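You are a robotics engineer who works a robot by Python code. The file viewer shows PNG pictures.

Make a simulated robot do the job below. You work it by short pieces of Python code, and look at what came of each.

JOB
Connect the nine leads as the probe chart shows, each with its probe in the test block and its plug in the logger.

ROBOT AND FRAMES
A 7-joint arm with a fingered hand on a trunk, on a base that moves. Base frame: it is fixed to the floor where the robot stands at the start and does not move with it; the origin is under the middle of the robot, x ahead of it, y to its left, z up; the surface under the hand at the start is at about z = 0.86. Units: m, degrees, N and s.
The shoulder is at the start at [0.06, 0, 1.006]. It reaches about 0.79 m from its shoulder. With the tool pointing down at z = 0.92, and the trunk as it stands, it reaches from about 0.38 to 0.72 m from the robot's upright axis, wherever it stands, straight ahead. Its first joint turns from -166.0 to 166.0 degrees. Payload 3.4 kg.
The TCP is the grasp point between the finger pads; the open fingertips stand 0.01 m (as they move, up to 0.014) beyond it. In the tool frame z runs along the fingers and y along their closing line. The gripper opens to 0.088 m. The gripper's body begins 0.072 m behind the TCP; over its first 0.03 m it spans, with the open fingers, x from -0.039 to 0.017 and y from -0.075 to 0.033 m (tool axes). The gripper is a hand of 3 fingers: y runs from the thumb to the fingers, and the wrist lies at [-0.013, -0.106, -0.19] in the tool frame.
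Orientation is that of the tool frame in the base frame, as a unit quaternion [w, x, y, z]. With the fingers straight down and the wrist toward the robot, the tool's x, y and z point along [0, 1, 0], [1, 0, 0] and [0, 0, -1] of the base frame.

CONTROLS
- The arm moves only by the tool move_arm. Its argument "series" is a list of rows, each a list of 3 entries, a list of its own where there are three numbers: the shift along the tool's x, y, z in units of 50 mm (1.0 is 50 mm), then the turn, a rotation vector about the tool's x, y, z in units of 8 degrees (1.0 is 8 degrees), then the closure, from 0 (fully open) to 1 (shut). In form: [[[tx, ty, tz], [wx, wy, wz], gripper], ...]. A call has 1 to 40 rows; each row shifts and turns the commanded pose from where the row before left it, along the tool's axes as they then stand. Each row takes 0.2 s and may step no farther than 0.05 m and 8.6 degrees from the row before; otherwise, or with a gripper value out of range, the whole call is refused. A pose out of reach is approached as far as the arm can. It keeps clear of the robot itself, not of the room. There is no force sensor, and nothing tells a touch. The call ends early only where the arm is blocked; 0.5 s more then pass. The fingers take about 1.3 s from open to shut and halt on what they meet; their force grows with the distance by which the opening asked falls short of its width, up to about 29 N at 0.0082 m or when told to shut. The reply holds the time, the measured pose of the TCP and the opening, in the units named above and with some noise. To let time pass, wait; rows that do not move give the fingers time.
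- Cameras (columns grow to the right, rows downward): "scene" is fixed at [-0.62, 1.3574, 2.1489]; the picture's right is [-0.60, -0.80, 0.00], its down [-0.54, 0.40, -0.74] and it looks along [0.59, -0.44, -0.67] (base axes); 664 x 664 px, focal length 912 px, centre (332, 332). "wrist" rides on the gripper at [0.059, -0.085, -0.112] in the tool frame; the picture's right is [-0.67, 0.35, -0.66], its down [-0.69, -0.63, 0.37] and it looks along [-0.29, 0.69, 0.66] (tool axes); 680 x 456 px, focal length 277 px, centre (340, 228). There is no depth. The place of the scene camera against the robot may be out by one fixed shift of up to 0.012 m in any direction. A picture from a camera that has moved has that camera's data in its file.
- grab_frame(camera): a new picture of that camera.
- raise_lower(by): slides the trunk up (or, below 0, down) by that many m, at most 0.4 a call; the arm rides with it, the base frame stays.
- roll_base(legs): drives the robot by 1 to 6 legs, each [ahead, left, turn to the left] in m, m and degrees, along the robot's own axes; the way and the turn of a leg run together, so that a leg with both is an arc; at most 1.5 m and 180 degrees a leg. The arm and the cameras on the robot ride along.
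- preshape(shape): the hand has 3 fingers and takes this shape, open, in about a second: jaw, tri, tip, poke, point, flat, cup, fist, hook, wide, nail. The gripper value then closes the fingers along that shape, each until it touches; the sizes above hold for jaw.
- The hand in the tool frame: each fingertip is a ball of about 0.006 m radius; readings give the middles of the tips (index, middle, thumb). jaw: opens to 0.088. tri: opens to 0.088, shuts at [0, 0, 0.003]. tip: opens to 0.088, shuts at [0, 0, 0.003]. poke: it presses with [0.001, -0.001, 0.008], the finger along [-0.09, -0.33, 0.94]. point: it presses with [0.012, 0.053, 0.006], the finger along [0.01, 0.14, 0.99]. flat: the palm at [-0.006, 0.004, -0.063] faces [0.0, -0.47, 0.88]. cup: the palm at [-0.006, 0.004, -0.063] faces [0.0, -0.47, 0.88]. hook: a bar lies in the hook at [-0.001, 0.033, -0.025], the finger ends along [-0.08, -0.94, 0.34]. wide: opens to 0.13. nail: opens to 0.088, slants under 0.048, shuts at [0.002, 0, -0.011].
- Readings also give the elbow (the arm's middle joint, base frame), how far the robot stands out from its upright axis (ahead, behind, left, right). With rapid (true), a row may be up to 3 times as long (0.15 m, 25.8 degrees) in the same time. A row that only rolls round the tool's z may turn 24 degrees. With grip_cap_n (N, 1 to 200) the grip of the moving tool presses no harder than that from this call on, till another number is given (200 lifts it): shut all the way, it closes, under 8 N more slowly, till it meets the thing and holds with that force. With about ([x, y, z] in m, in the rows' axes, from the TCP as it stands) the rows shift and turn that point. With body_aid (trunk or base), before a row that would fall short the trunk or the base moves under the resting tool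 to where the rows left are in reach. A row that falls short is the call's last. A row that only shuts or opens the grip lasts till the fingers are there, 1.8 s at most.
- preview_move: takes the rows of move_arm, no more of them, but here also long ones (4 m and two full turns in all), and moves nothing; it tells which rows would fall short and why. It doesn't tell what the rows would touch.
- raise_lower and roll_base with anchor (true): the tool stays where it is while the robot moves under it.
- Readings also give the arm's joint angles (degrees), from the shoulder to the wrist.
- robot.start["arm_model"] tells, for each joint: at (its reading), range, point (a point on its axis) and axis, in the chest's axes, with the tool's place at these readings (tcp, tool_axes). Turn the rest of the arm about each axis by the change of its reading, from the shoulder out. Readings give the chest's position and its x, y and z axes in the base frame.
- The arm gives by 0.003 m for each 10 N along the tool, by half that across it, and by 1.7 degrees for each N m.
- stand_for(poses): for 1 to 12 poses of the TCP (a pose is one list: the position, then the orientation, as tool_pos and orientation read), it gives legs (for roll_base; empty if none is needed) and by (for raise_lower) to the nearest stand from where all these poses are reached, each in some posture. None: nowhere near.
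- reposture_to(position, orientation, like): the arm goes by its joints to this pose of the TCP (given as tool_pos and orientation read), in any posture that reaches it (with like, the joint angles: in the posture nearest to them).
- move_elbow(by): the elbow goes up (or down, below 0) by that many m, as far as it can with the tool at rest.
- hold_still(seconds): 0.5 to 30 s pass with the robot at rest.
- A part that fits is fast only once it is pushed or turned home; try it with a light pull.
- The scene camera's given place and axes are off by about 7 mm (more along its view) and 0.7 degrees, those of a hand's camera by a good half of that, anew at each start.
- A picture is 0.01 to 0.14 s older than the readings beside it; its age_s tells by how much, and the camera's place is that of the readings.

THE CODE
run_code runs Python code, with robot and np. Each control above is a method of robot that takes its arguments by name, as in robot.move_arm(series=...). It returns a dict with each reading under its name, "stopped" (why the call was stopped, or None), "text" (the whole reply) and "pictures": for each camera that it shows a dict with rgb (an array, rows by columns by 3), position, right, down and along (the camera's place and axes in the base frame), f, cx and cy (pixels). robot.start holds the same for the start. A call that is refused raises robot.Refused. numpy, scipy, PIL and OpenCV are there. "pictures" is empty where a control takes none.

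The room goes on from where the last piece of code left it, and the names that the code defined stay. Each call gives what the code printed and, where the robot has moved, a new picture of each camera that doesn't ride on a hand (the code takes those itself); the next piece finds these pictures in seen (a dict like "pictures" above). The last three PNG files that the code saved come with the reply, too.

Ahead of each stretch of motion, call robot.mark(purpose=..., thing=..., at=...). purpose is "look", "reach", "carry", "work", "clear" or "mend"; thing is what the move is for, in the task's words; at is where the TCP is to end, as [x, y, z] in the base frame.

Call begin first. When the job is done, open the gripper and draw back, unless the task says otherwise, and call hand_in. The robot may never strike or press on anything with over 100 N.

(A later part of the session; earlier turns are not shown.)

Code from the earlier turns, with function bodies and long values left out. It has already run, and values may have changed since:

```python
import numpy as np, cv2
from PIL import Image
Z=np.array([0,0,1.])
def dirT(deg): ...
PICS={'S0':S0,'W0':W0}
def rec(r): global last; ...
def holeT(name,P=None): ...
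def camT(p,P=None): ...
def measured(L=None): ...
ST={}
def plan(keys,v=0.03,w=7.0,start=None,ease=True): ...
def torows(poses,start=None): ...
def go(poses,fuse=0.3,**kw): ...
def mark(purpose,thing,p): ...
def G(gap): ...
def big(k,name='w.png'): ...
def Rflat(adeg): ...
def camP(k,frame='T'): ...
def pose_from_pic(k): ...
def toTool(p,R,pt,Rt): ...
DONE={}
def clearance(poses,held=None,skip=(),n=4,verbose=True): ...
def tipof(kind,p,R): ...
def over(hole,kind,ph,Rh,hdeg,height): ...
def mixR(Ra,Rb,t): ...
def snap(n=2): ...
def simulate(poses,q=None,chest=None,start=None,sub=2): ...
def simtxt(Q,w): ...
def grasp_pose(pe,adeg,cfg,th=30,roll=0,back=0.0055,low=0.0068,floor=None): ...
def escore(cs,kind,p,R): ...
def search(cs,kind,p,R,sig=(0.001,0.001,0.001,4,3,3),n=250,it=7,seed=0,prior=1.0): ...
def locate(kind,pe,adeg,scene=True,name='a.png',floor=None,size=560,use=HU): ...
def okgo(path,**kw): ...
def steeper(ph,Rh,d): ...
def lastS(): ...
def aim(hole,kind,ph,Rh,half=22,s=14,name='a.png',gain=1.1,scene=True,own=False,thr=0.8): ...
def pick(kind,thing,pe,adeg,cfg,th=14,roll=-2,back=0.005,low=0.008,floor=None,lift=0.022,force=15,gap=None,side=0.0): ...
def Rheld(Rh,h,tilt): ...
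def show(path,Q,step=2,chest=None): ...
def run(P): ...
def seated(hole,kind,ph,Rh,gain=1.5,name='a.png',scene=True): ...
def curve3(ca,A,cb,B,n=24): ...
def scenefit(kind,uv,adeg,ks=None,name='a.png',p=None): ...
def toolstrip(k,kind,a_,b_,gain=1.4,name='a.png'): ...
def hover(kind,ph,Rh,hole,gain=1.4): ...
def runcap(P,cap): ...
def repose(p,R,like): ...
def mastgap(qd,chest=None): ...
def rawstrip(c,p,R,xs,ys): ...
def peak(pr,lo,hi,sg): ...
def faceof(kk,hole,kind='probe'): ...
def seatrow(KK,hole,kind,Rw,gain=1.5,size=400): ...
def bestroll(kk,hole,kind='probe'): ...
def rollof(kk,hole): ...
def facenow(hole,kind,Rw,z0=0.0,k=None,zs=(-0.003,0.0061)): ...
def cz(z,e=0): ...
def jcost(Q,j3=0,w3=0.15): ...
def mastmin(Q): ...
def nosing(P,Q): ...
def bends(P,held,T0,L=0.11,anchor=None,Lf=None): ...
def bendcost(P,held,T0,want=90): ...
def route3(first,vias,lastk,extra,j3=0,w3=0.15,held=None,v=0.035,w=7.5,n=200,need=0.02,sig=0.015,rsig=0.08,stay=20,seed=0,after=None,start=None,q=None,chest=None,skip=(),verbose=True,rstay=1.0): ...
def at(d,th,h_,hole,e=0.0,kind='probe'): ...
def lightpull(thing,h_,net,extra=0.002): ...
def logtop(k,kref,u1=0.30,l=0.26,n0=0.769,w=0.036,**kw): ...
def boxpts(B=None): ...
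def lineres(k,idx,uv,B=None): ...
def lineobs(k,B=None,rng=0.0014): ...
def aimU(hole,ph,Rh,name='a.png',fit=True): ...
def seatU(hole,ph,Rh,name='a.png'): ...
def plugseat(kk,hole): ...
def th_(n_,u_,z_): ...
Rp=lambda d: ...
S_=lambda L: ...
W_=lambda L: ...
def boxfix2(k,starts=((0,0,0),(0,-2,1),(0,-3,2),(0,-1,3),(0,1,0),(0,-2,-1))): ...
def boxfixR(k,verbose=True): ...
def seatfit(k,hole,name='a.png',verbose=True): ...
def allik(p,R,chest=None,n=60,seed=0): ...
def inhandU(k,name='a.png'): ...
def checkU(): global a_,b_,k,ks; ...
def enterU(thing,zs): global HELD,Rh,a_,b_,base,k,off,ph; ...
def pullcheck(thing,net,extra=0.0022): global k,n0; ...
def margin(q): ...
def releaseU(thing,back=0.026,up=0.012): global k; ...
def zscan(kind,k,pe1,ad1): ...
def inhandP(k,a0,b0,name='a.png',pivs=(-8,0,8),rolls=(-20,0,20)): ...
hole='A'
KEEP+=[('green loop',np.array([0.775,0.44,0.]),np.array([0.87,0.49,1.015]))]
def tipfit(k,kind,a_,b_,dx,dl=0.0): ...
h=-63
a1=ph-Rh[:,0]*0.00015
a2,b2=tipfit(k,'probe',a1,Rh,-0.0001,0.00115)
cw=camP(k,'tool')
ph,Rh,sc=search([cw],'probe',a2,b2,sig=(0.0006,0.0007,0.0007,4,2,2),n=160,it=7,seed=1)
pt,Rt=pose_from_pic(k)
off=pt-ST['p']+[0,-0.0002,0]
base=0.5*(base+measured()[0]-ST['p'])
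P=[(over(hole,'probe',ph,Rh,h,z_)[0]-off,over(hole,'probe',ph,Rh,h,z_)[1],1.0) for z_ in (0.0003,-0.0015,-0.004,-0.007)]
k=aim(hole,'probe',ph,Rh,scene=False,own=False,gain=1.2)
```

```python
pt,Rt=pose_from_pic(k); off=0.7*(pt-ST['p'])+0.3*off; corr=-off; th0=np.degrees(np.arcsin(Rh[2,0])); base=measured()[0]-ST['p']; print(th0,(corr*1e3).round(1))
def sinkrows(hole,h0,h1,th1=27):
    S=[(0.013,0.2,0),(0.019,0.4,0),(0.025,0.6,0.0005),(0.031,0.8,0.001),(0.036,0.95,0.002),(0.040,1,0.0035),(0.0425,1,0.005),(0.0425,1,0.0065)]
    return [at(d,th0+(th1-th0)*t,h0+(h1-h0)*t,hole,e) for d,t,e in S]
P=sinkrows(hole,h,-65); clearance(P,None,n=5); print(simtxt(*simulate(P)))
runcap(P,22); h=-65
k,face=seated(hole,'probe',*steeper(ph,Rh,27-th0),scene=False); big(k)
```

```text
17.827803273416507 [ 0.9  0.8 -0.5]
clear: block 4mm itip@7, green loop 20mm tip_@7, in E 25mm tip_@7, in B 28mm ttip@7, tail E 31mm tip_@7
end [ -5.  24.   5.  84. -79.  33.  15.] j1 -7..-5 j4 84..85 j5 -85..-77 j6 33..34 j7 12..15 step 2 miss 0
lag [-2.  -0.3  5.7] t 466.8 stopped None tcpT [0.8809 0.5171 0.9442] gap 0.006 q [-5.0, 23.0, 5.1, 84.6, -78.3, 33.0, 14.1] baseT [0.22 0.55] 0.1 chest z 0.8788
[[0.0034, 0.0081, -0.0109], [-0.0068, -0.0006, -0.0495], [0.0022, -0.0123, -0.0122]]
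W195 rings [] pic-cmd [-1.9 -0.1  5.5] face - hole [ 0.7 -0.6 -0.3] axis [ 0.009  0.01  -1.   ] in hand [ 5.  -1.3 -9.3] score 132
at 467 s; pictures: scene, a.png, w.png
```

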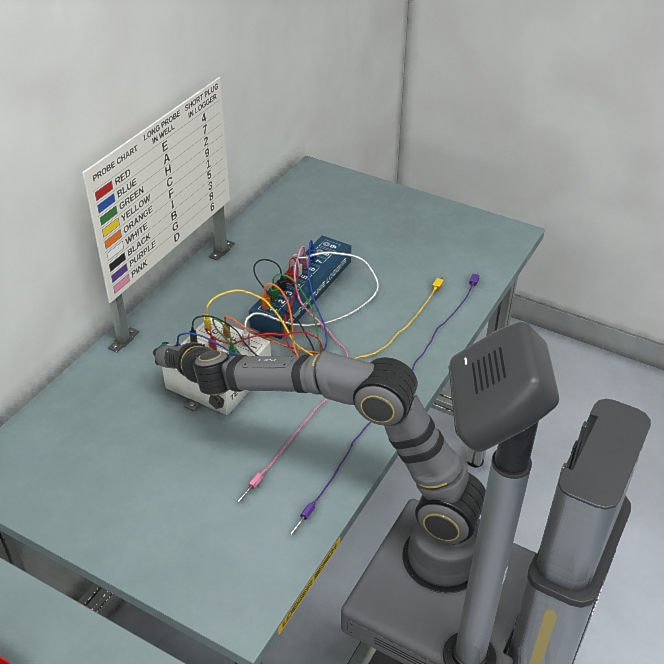

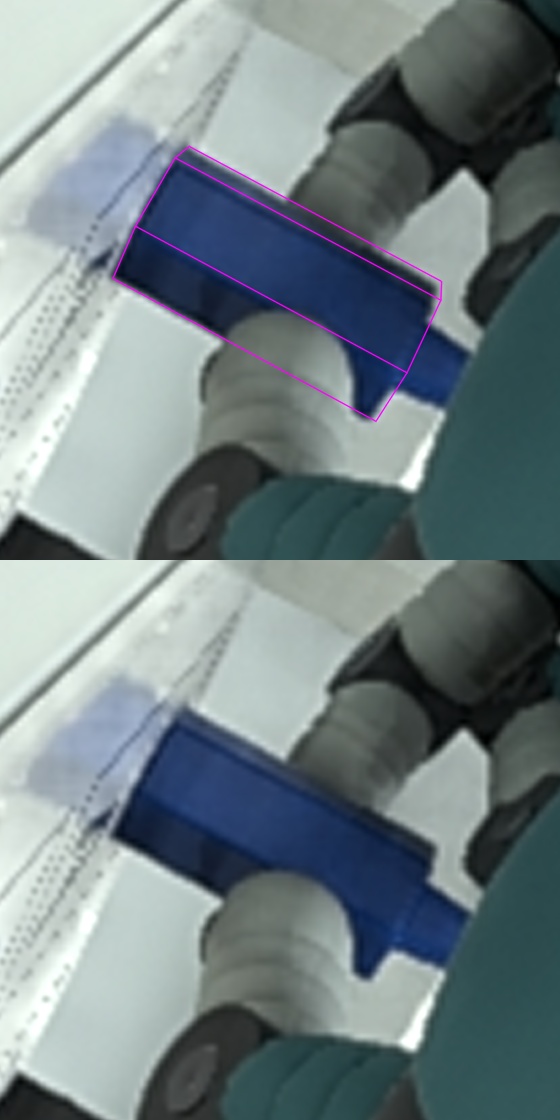

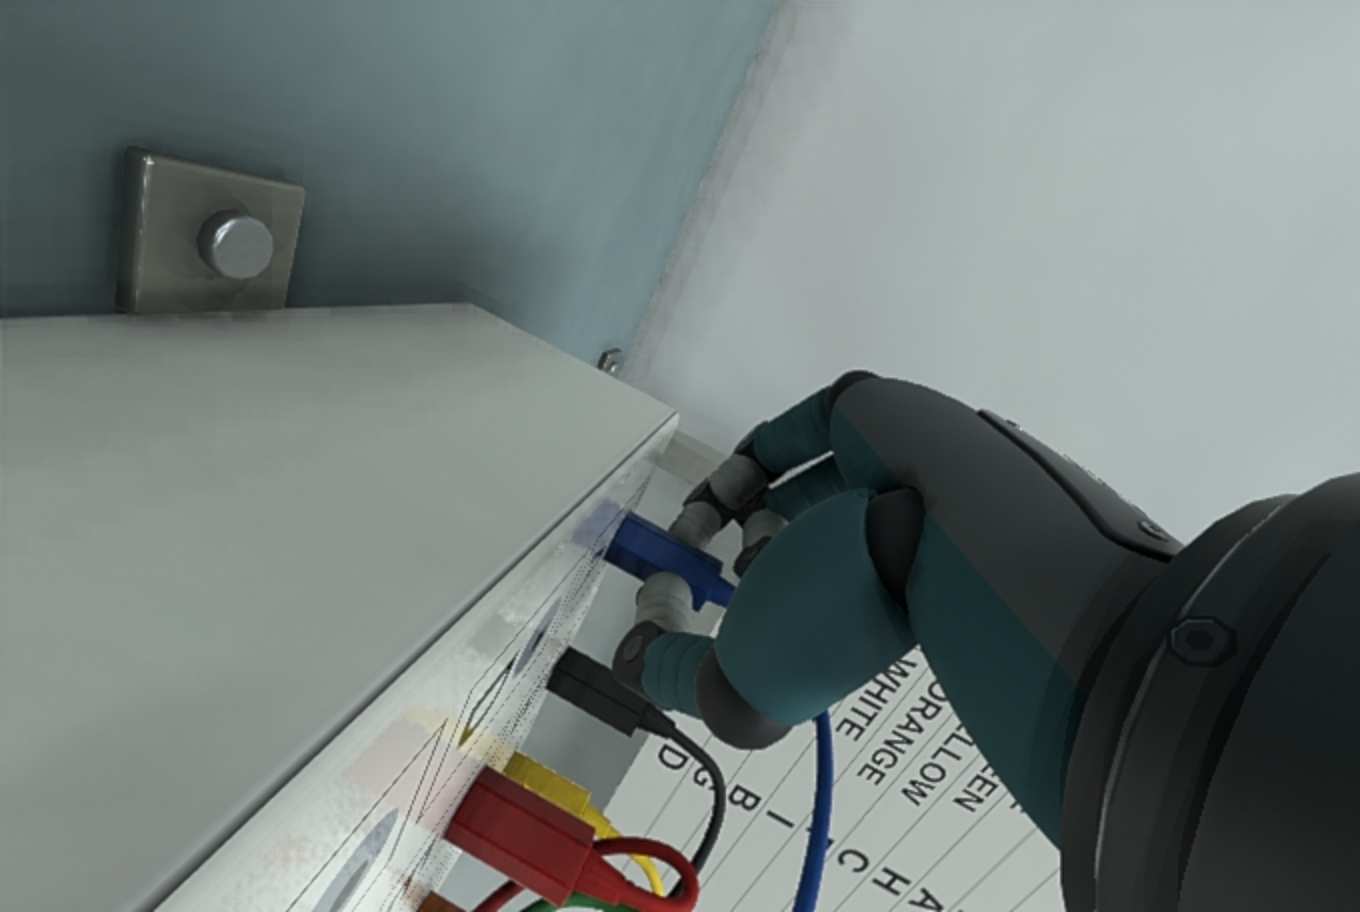

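```python
n0=lightpull('blue probe',h,0.0055,0.002); print('net',((measured()[0]-ST['p']-base)*1e3).round(1))
k,face=seated(hole,'probe',*steeper(ph,Rh,27-th0),scene=False)
```

```text
lag [-1.5 -1.7  1.7] [-0.12 -0.13  0.05] t 467.9 stopped None tcpT [0.8813 0.5159 0.9479] gap 0.0052 q [-4.9, 22.8, 5.3, 84.1, -77.3, 33.3, 12.7] baseT [0.22 0.55] 0.1 chest z 0.8769
[[0.0049, 0.0078, -0.0092], [-0.0068, -0.0006, -0.0495], [0.0036, -0.0128, -0.011]]
net [ 0.4 -0.6  1.5]
W196 rings [] pic-cmd [-1.7 -0.7  1.3] face - hole [ 0.5 -0.4  0.1] axis [ 0.012  0.003 -1.   ] in hand [ 7.6 -1.3 -8. ] score 149
at 468 s; pictures: scene, a.png
```

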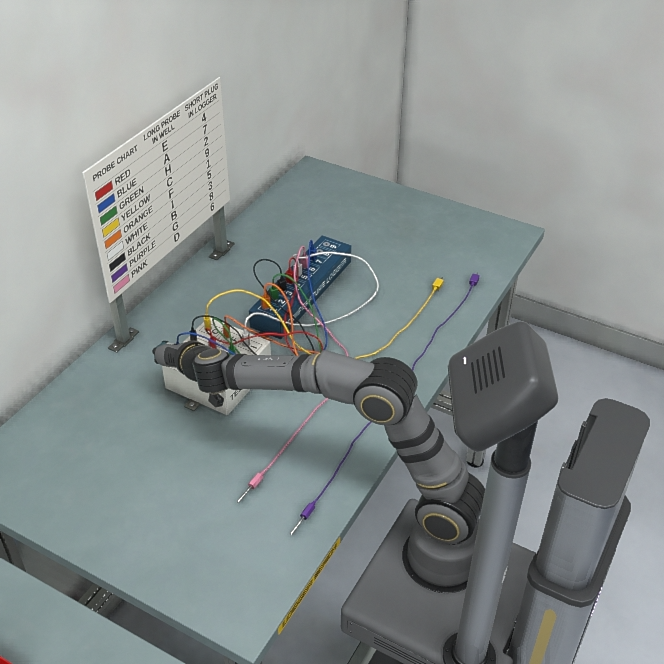

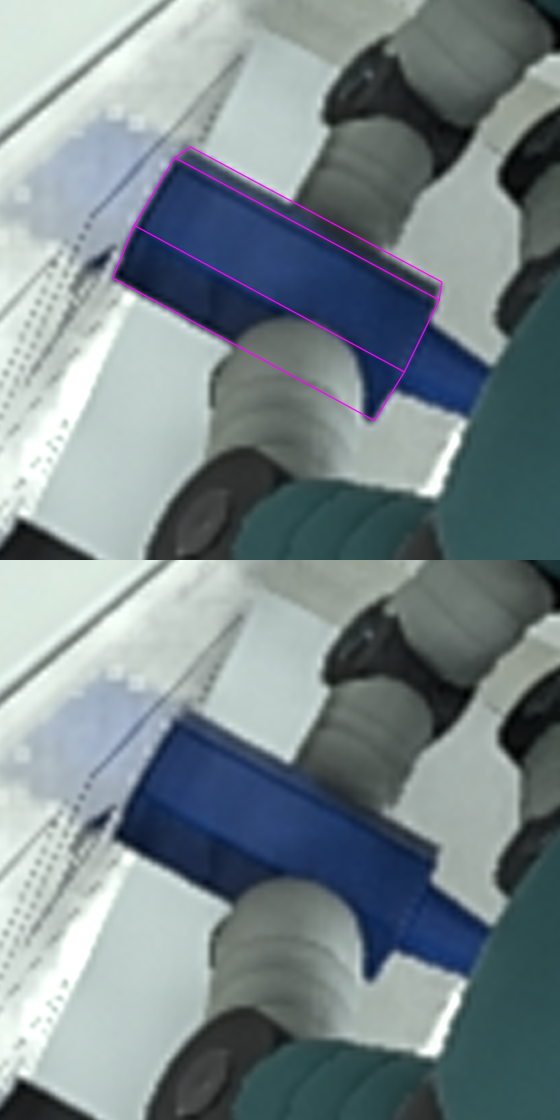

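```python
DONE['A']='blue'
def releaseD(thing,back=0.028,up=0.010,dz=-0.0012):
    R_=ST['R'].copy(); n1=n0+Z*dz; P=[(n1,R_,1.0),(n1,R_,G(0.022))]
    p1=n1-dirT(h)*back+[0,0,up]
    P+=plan([(n1-dirT(h)*0.010+[0,0,0.001],R_,G(0.022)),(p1,R_,G(0.024))],v=0.011,start=(n1,R_,G(0.022)))
    mark('clear',thing,p1); go(P)
releaseD('blue probe')
k=snap(5); big(k)
pe,ad=scenefit('probe',None,90,p=np.array([0.61,0.67,0]))
```

```text
rows 6 err mm [-1.9 -0.2  2.8] deg [-0.15 -0.12  0.07] t 470.4 stopped None tcpT [0.8682 0.5432 0.9553] gap 0.0231 q [-7.6, 20.8, 6.3, 85.6, -76.8, 36.9, 13.3] baseT [0.22 0.55] 0.1 chest z 0.877
probe [([0.609, 0.6692, 0.866], np.float64(87.9), 74), ([0.6095, 0.669, 0.866], np.float64(88.4), 73)]
at 470 s; pictures: scene, w.png, a.png
```

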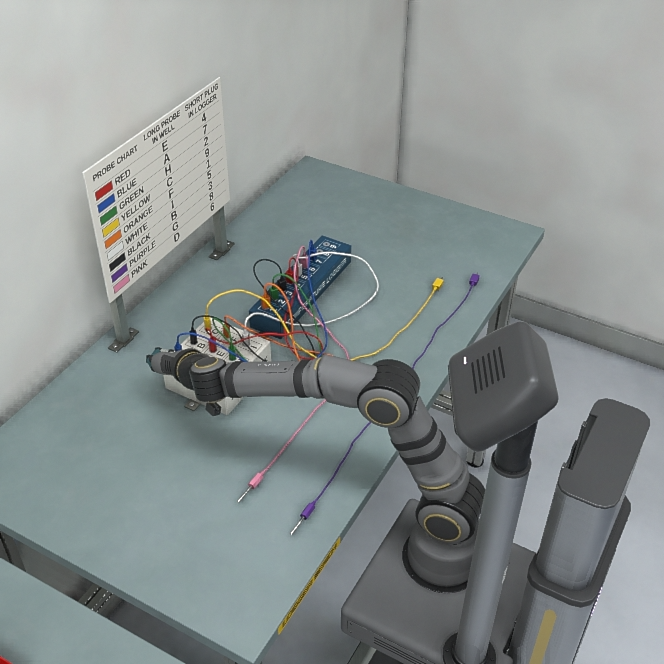

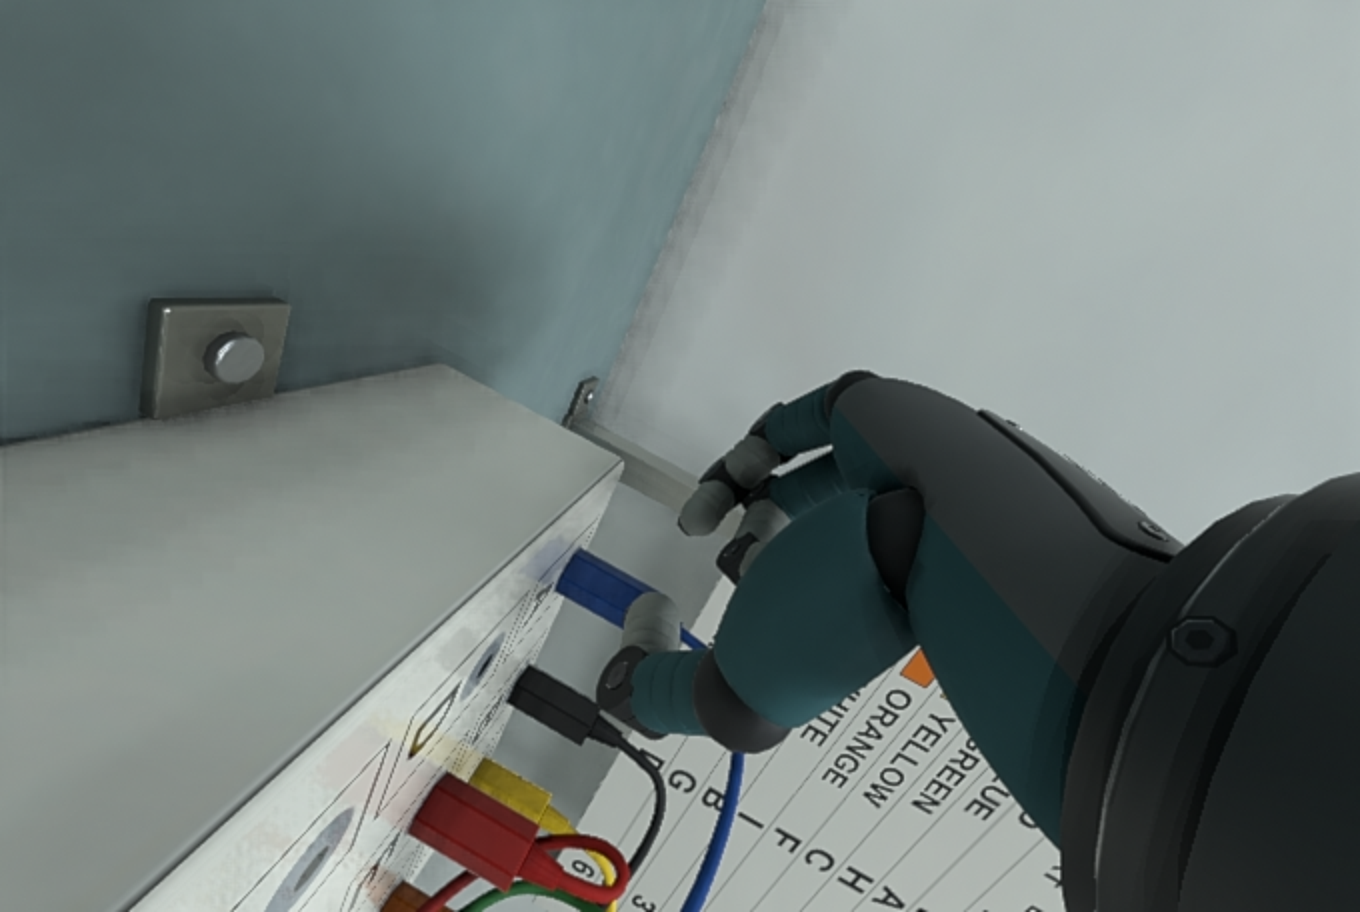

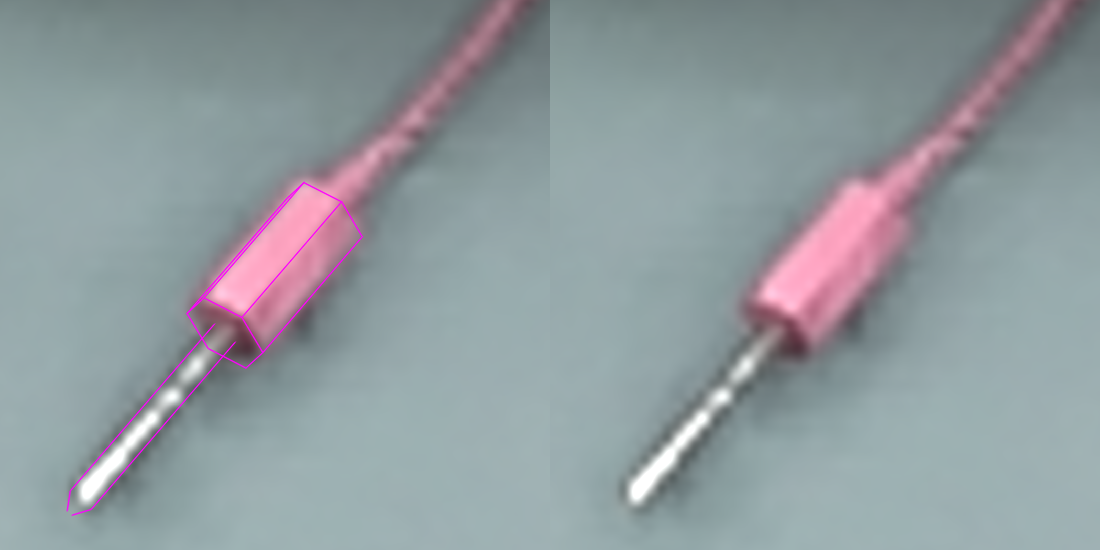

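```python
pg,Rg=grasp_pose(pe,ad,'D',th=20,roll=0.5,back=0.006,low=0.006); pH=pg+[0,0,0.032]; g_=G(0.025); R_=ST['R'].copy()
vias=[(np.array([0.835,0.590,0.975]),mixR(R_,Rg,0.16)),(np.array([0.72,0.655,0.965]),mixR(R_,Rg,0.62))]
lastk=[(pH+[0.008,0,0.014],Rg,g_),(pH,Rg,g_)]
aft=[(pg,Rg,g_)]
P,Q,c=route3([],vias,lastk,nosing,j3=0,after=aft,rsig=0.1,n=250,v=0.04,w=8,need=0.014,stay=15,rstay=1)
clearance(P[1:],None,n=5); show(P,Q[:len(P)],2); print(Q[-1].round())
print(robot.preview_move(series=torows(P[:40]))['text'][:100])
```

```text
route 13 rows cost 14.8 extra 0.0 short 0.0 nudges [[-10.0, -10.0, -18.0], [-8.0, -15.0, -22.0]] [4. 3.]
end [-10. -24.   1. 139.  18.  25.   7.] j1 -10..-3 j4 86..139 j5 -73..18 j6 25..40 j7 7..14 step 9 miss 0 elbow [0.21 0.54 1.13] mast 0.227
clear: block 22mm tip_@0, in A 24mm itip@0, tail A 30mm itip@0, table 31mm itip@11, green loop 55mm tip_@0
[0.86  0.552 0.955] h -64 dip 30 [ -7.  19.   8.  86. -73.  37.  13.] [0.4  0.57 1.11]
[0.816 0.586 0.957] h -62 dip 45 [ -5.  11.  12.  92. -56.  37.  12.] [0.36 0.56 1.13]
[0.773 0.611 0.953] h -62 dip 60 [ -4.   4.  14.  97. -40.  40.  13.] [0.33 0.56 1.13]
[0.73  0.633 0.946] h -58 dip 74 [ -3.  -3.  14. 102. -23.  40.  13.] [0.3  0.56 1.14]
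[0.687 0.649 0.937] h 12 dip 86 [ -3. -11.  10. 111.  -5.  39.  11.] [0.27 0.55 1.14]
[0.646 0.662 0.92 ] h 84 dip 75 [ -6. -19.   4. 122.  11.  36.  10.] [0.23 0.55 1.13]
[0.609 0.666 0.887] h 87 dip 70 [ -8. -26.   3. 135.  16.  31.   9.] [0.2  0.54 1.13]
[-10. -24.   1. 139.  18.  25.   7.]
every row is in reach
fingertips at the last pose, as now bent (base frame): [[0.3, 0.86, 0.898], [0
at 470 s; pictures: scene
```

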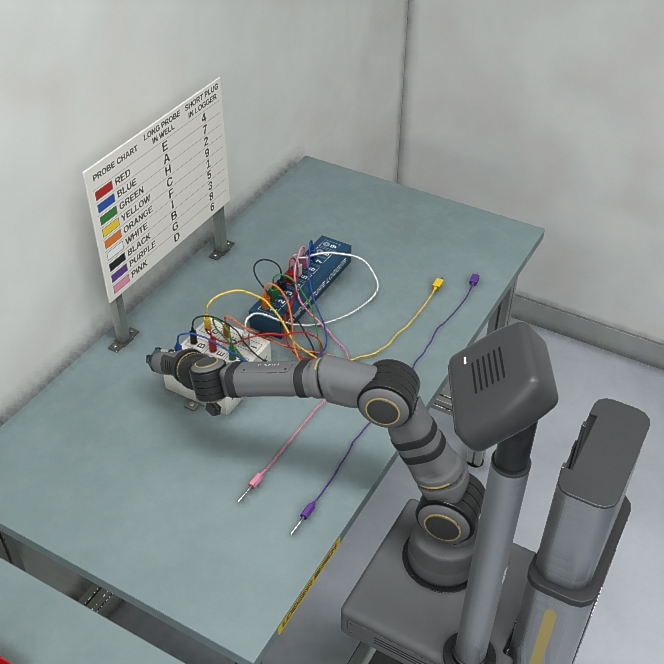

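```python
mark('reach','pink probe',pg)
if okgo(P):
    k,pe1,ad1=locate('probe',pe,ad); big(k); ks=lastS()
    Image.fromarray(PICS[ks]['rgb']).crop((150,200,480,480)).resize((1320,1120),Image.BICUBIC).save('s.png')
```

```text
rows 13 err mm [-1.9 -0.8 -0.4] deg [-0.2  -0.05 -0.21] t 473.5 stopped None tcpT [0.6065 0.665  0.8872] gap 0.0236 q [-8.7, -26.6, 2.1, 135.1, 15.7, 31.0, 9.4] baseT [0.22 0.55] 0.1 chest z 0.8772
W198 rings 1 pic-cmd [-0.4 -0.6 -1.1] end [0.6091 0.6673 0.8661] 88.4 moved [ 0.1 -1.9] 0.6 score 63
at 474 s; pictures: scene, a.png, w.png, s.png
```

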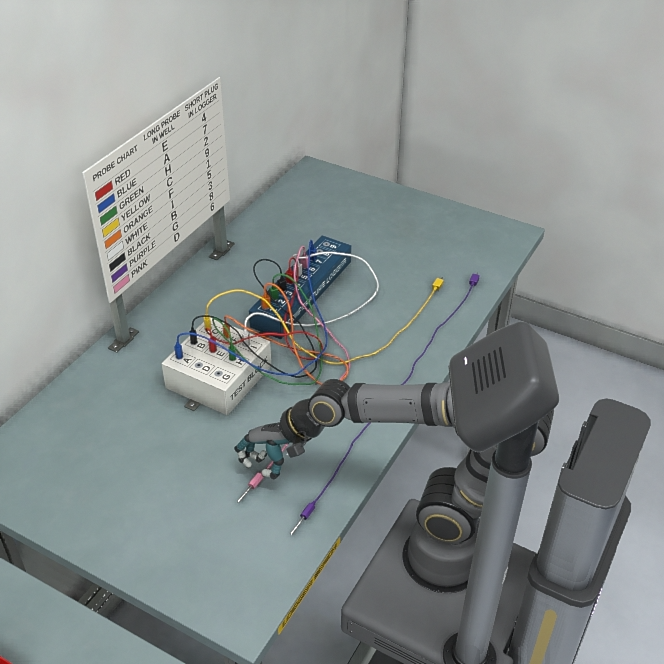

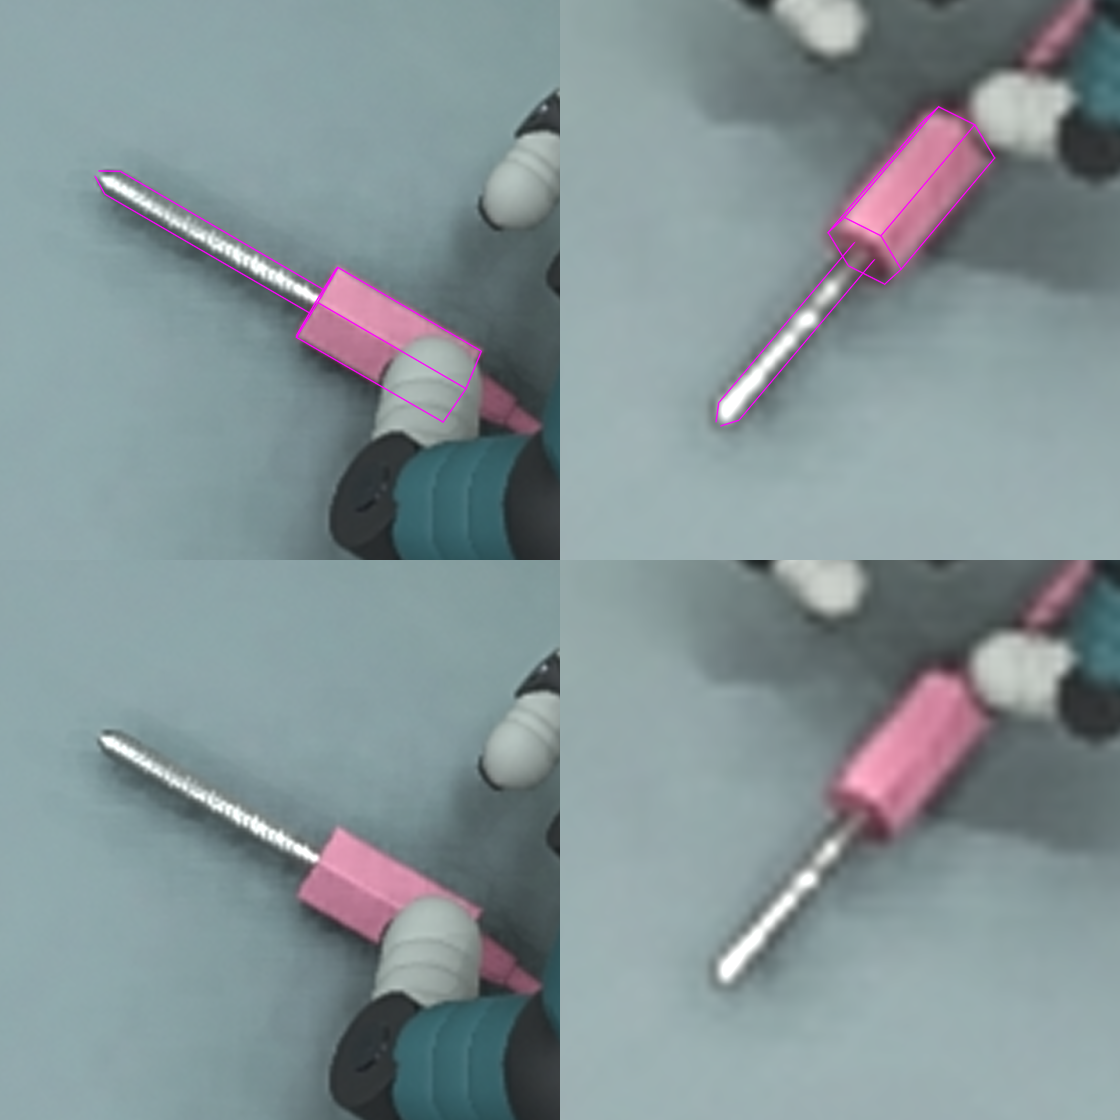

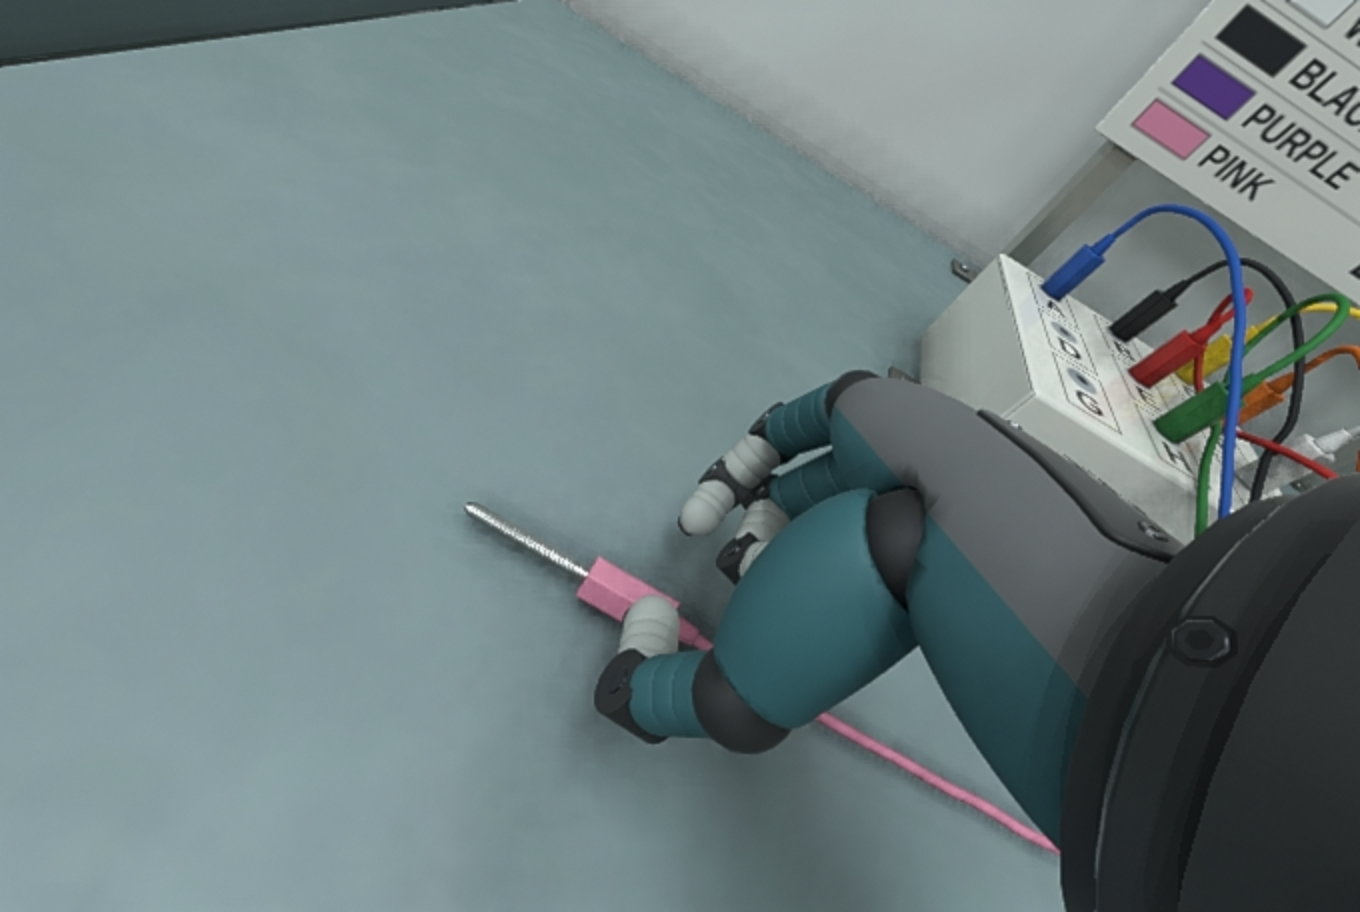

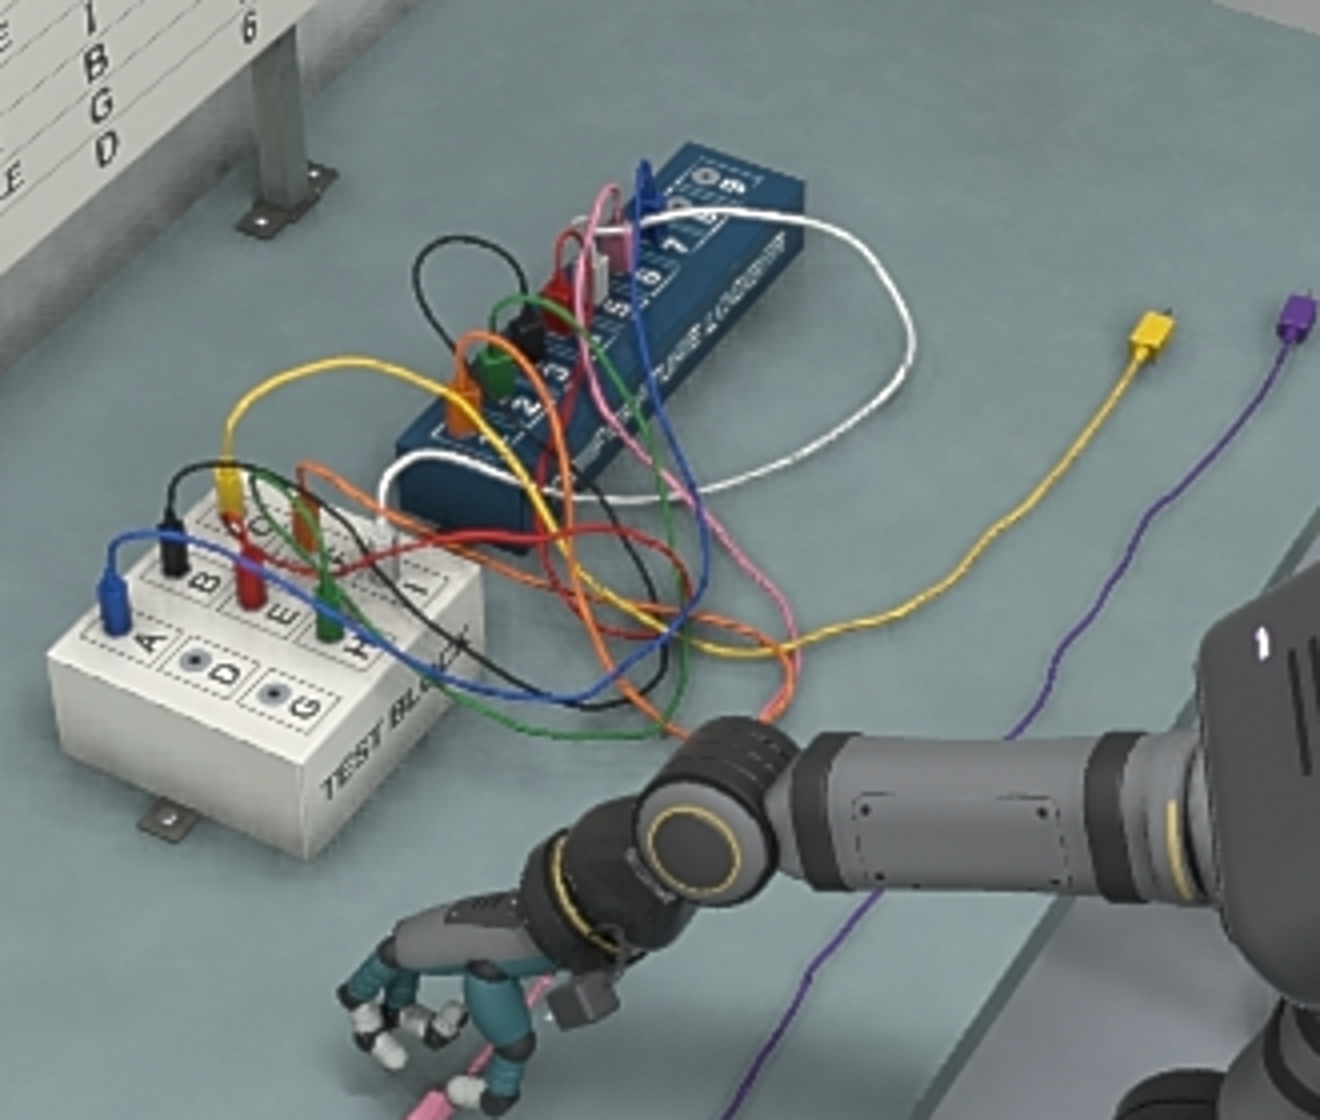

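```python
S4=lambda L:np.array(L)/4+[150,200]
blueA=curve3(camT(PICS[ks]),S4([(113,548),(135,535),(175,537),(230,555),(280,585),(330,617),(385,655),(450,682),(520,696)]),camP(k),W_([(1125,228),(1160,209),(1200,217),(1230,250),(1239,310),(1235,390),(1229,460),(1224,515)]),14); print(blueA.round(3))
res=pick('probe','pink probe',pe1,ad1,'D',th=20,roll=0.5,back=0.006,low=0.006,force=12,lift=0.025,gap=0.022,side=0.0008)
if res:
    k=snap(5); a0,b0=toTool(pe1,Rflat(ad1),*res); print((a0*1e3).round(1),b0[:,0].round(3)); ph,Rh=inhandP(k,a0,b0)
```

```text
[[0.871 0.525 0.984]
 [0.86  0.519 0.991]
 [0.843 0.515 0.994]
 [0.824 0.511 0.993]
 [0.806 0.508 0.989]
 [0.789 0.507 0.983]
 [0.776 0.505 0.976]
 [0.764 0.503 0.97 ]
 [0.752 0.502 0.964]
 [0.74  0.501 0.958]
 [0.731 0.497 0.952]
 [0.724 0.492 0.945]
 [0.719 0.485 0.937]]
rows 5 err mm [-0.8  0.6  0.9] deg [ 0.25  0.07 -0.12] t 476.2 stopped None tcpT [0.6097 0.6638 0.8557] gap 0.0106 q [-11.3, -23.8, -0.8, 138.9, 18.6, 24.9, 5.1] baseT [0.22 0.55] 0.1 chest z 0.8772
shut: [[0.003, 0.0091, -0.0115], [-0.007, -0.0037, -0.0454], [0.0025, -0.0143, -0.0119]]
rows 5 err mm [-1.3 -0.4  1. ] deg [ 0.26 -0.01 -0.15] t 477.8 stopped None tcpT [0.6094 0.6642 0.8815] gap 0.0092 q [-9.7, -25.7, 0.5, 135.5, 16.9, 30.2, 7.4] baseT [0.22 0.55] 0.1 chest z 0.8772
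lifted: [[0.003, 0.0091, -0.0115], [-0.0068, -0.0031, -0.0482], [0.0025, -0.0143, -0.0119]]
[ 6.8 -1.3 -9.4] [ 0.94  -0.     0.342]
[ 6.9 -2.2 -9.2] [ 0.946 -0.084  0.313] theta 18.3 tip [60.4 -6.9  8.5] 242
[ 5.9 -1.3 -8.2] [ 0.931 -0.047  0.363] theta 21.3 tip [58.5 -4.  12.4] 241
[ 7.3 -2.4 -9.5] [ 0.95  -0.097  0.297] theta 17.2 tip [61.  -7.9  7.2] 201
[  7.4  -2.7 -10. ] [ 0.939 -0.07   0.337] theta 19.7 tip [60.4 -6.6  9. ] 192
at 478 s; pictures: scene, a.png
```

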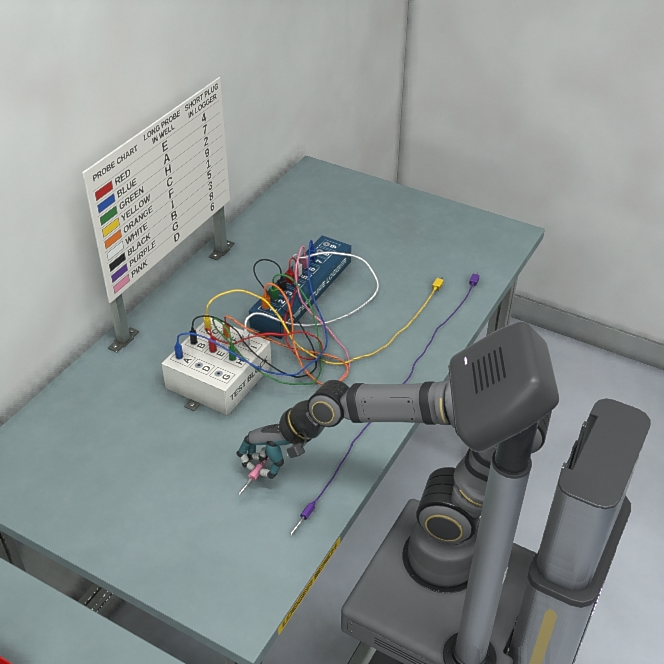

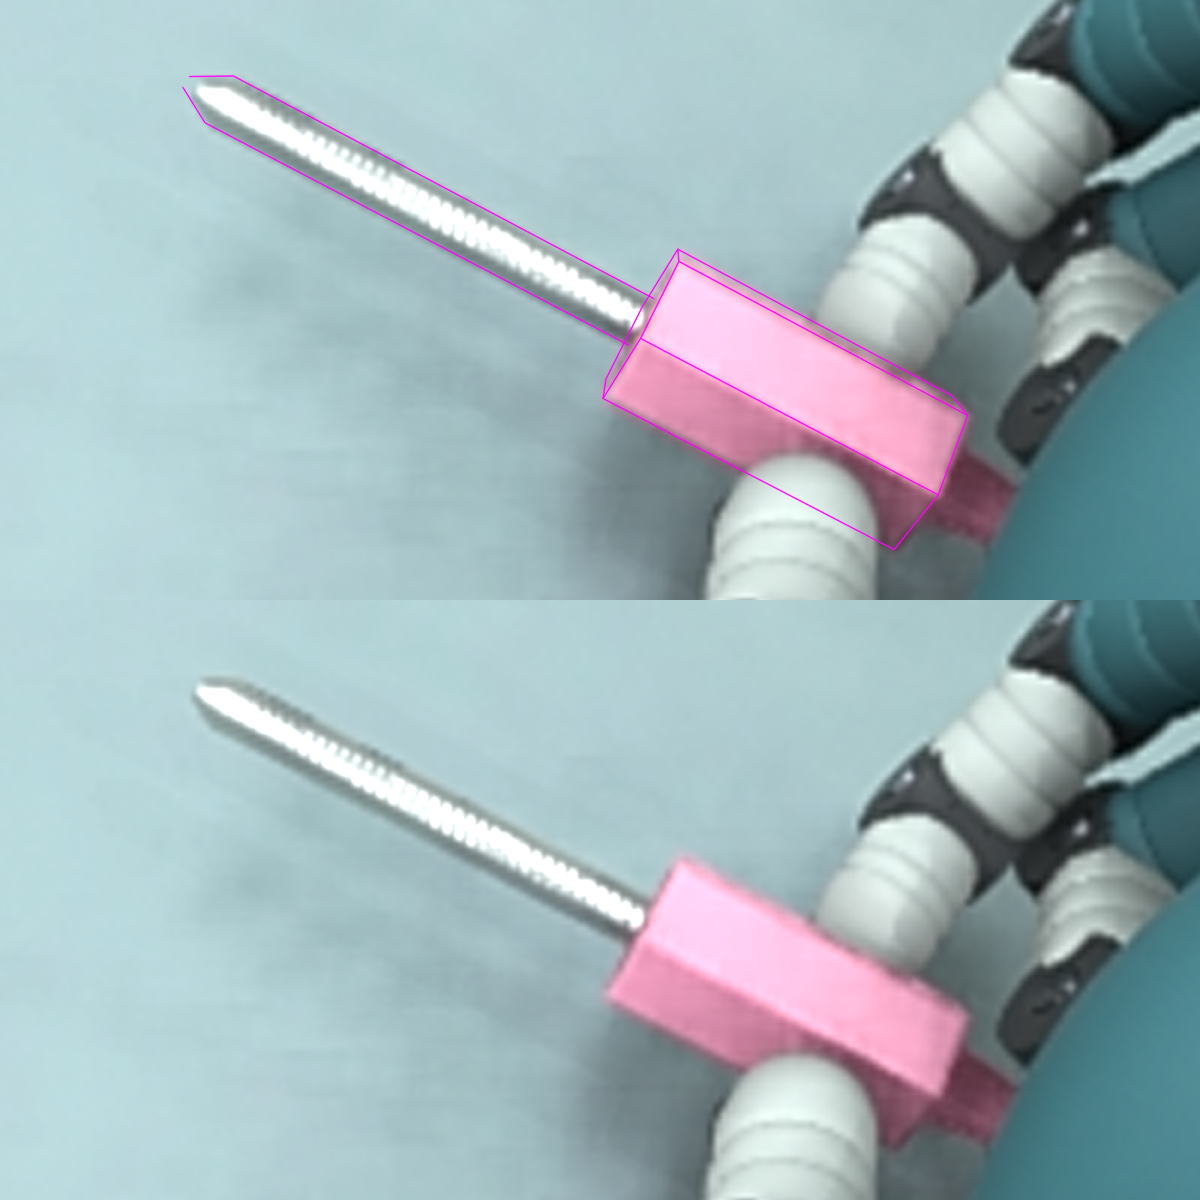

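```python
ph,Rh=tipfit(k,'probe',ph,Rh,-0.0007,0.0); HELD=('probe',ph,Rh); hole='D'; h=-58
KEEP+=[('blue A arch',np.array([0.73,0.495,0.955]),np.array([0.85,0.513,0.997]))]
p4,R4=over(hole,'probe',ph,Rh,h,0.018); p4=p4+[-0.004,0.010,0]; print(p4.round(3))
vias=[(np.array([0.635,0.640,0.928]),Rheld(Rh,-78,82)),(np.array([0.715,0.595,0.992]),Rheld(Rh,-62,50))]
lastk=[(p4+[-0.026,0.018,0.010],Rheld(Rh,h,12),1.0),(p4,R4,1.0)]
aft=plan([over(hole,'probe',*steeper(ph,Rh,5),h,-0.045)+(1.0,)],start=(p4,R4,1.0))
T0=(0.605,0.50)
P,Q,c=route3([],vias,lastk,lambda P,Q:1.0*bendcost(P,HELD,T0,want=-90)+nosing(P,Q),j3=0,held=HELD,after=aft,rsig=0.08,n=250,v=0.028,w=7,need=0.016,stay=40,rstay=3,skip=('blue A arch',))
clearance(P[1:],HELD,n=6); show(P,Q[:len(P)],2); print(bends(P,HELD,T0)[::2].round().T); clearance(aft[-1:],None,n=4)
```

```text
tip [59.7 -5.3 10.8] axis [ 0.934 -0.058  0.352] theta 20.6 other [ 60.2 -21.5 -15.9]
[0.832 0.529 1.008]
route 15 rows cost 21.4 extra 2.7 short 0.0 nudges [[1.0, 7.0, -4.0], [0.0, 4.0, -2.0]] [7. 9.]
end [ -4.  11.   6. 104. -99.  27.  37.] j1 -11..-3 j4 96..133 j5 -99..16 j6 27..40 j7 -11..37 step 18 miss 0 elbow [0.36 0.56 1.13] mast 0.232
clear: blue A arch 9mm tip_@13, block 18mm pin@13, green loop 28mm tip_@13, table 32mm body@0, in A 41mm pin@13, tail A 46mm body@13
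[0.614 0.662 0.888] h 87 dip 72 [-10. -25.   0. 133.  16.  32.   5.] [0.21 0.53 1.13]
[0.636 0.648 0.923] h 77 dip 82 [-11. -21.  -1. 123.  10.  38.  -4.] [0.22 0.54 1.13]
[0.665 0.629 0.955] h -25 dip 82 [ -9. -17.   1. 114.   0.  40.  -7.] [0.24 0.54 1.14]
[0.698 0.609 0.98 ] h -47 dip 70 [ -7. -14.   4. 108. -10.  38. -10.] [0.25 0.55 1.14]
[0.735 0.588 0.999] h -53 dip 57 [ -5.  -9.   7. 103. -23.  36. -11.] [0.28 0.55 1.14]
[0.775 0.565 1.013] h -57 dip 44 [ -3.  -2.   9.  97. -40.  34.  -8.] [0.31 0.56 1.14]
[0.812 0.543 1.017] h -58 dip 30 [ -3.   4.   9.  96. -64.  31.   3.] [0.33 0.56 1.14]
[0.832 0.529 1.008] h -58 dip 21 [ -5.   7.   7.  99. -90.  31.  22.] [0.35 0.56 1.13]
[[  25.   60.   89.  112.  132.  148.  154.  149.]
 [ -20.  -32.  -37.  -44.  -54.  -70. -102. -123.]]
clear: blue A arch 1mm tip_@0, block 7mm tip_@0, in A 13mm idip@0, green loop 18mm tip_@0
at 478 s; pictures: none, as the robot has not moved
```

```python
mark('carry','pink probe',over(hole,'probe',ph,Rh,h,-0.0425)[0]); okgo(P,grip_cap_n=16); print(last['fingertips'])
k,ks,a_,b_=hover('probe',ph,Rh,hole,gain=1.1)
```

```text
rows 15 err mm [-0.   0.5  0. ] deg [0.02 0.07 0.23] t 481.4 stopped None tcpT [0.8312 0.5287 1.0078] gap 0.0073 q [-4.7, 6.6, 6.7, 99.1, -89.1, 30.1, 22.0] baseT [0.22 0.55] 0.1 chest z 0.8772
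[[0.0034, 0.0077, -0.0108], [-0.0068, -0.0024, -0.0492], [0.0033, -0.0134, -0.0107]]
rings ['D', 'G']
  in hand [ 8.  -1.6 -9.1] [0.96  0.097 0.261] tip [62.3  3.9  5.7] 211
  in hand [ 6.6 -1.6 -9.2] [0.982 0.041 0.186] tip [62.1  0.8  1.3] 186
  in hand [ 8.  -1.8 -9.1] [0.959 0.103 0.264] tip [62.2  4.   5.8] 179
  in hand [  7.7  -2.6 -10.1] [ 0.998 -0.063  0.031] tip [64.  -6.2 -8.4] 177
W200 S157 pic-cmd [0.2 0.6 0. ] axis [ 0.083  0.16  -0.984] theta 15.1 tip - hole [ 1.  20.4 17.9]
at 482 s; pictures: scene, w.png, a.png, s.png
```

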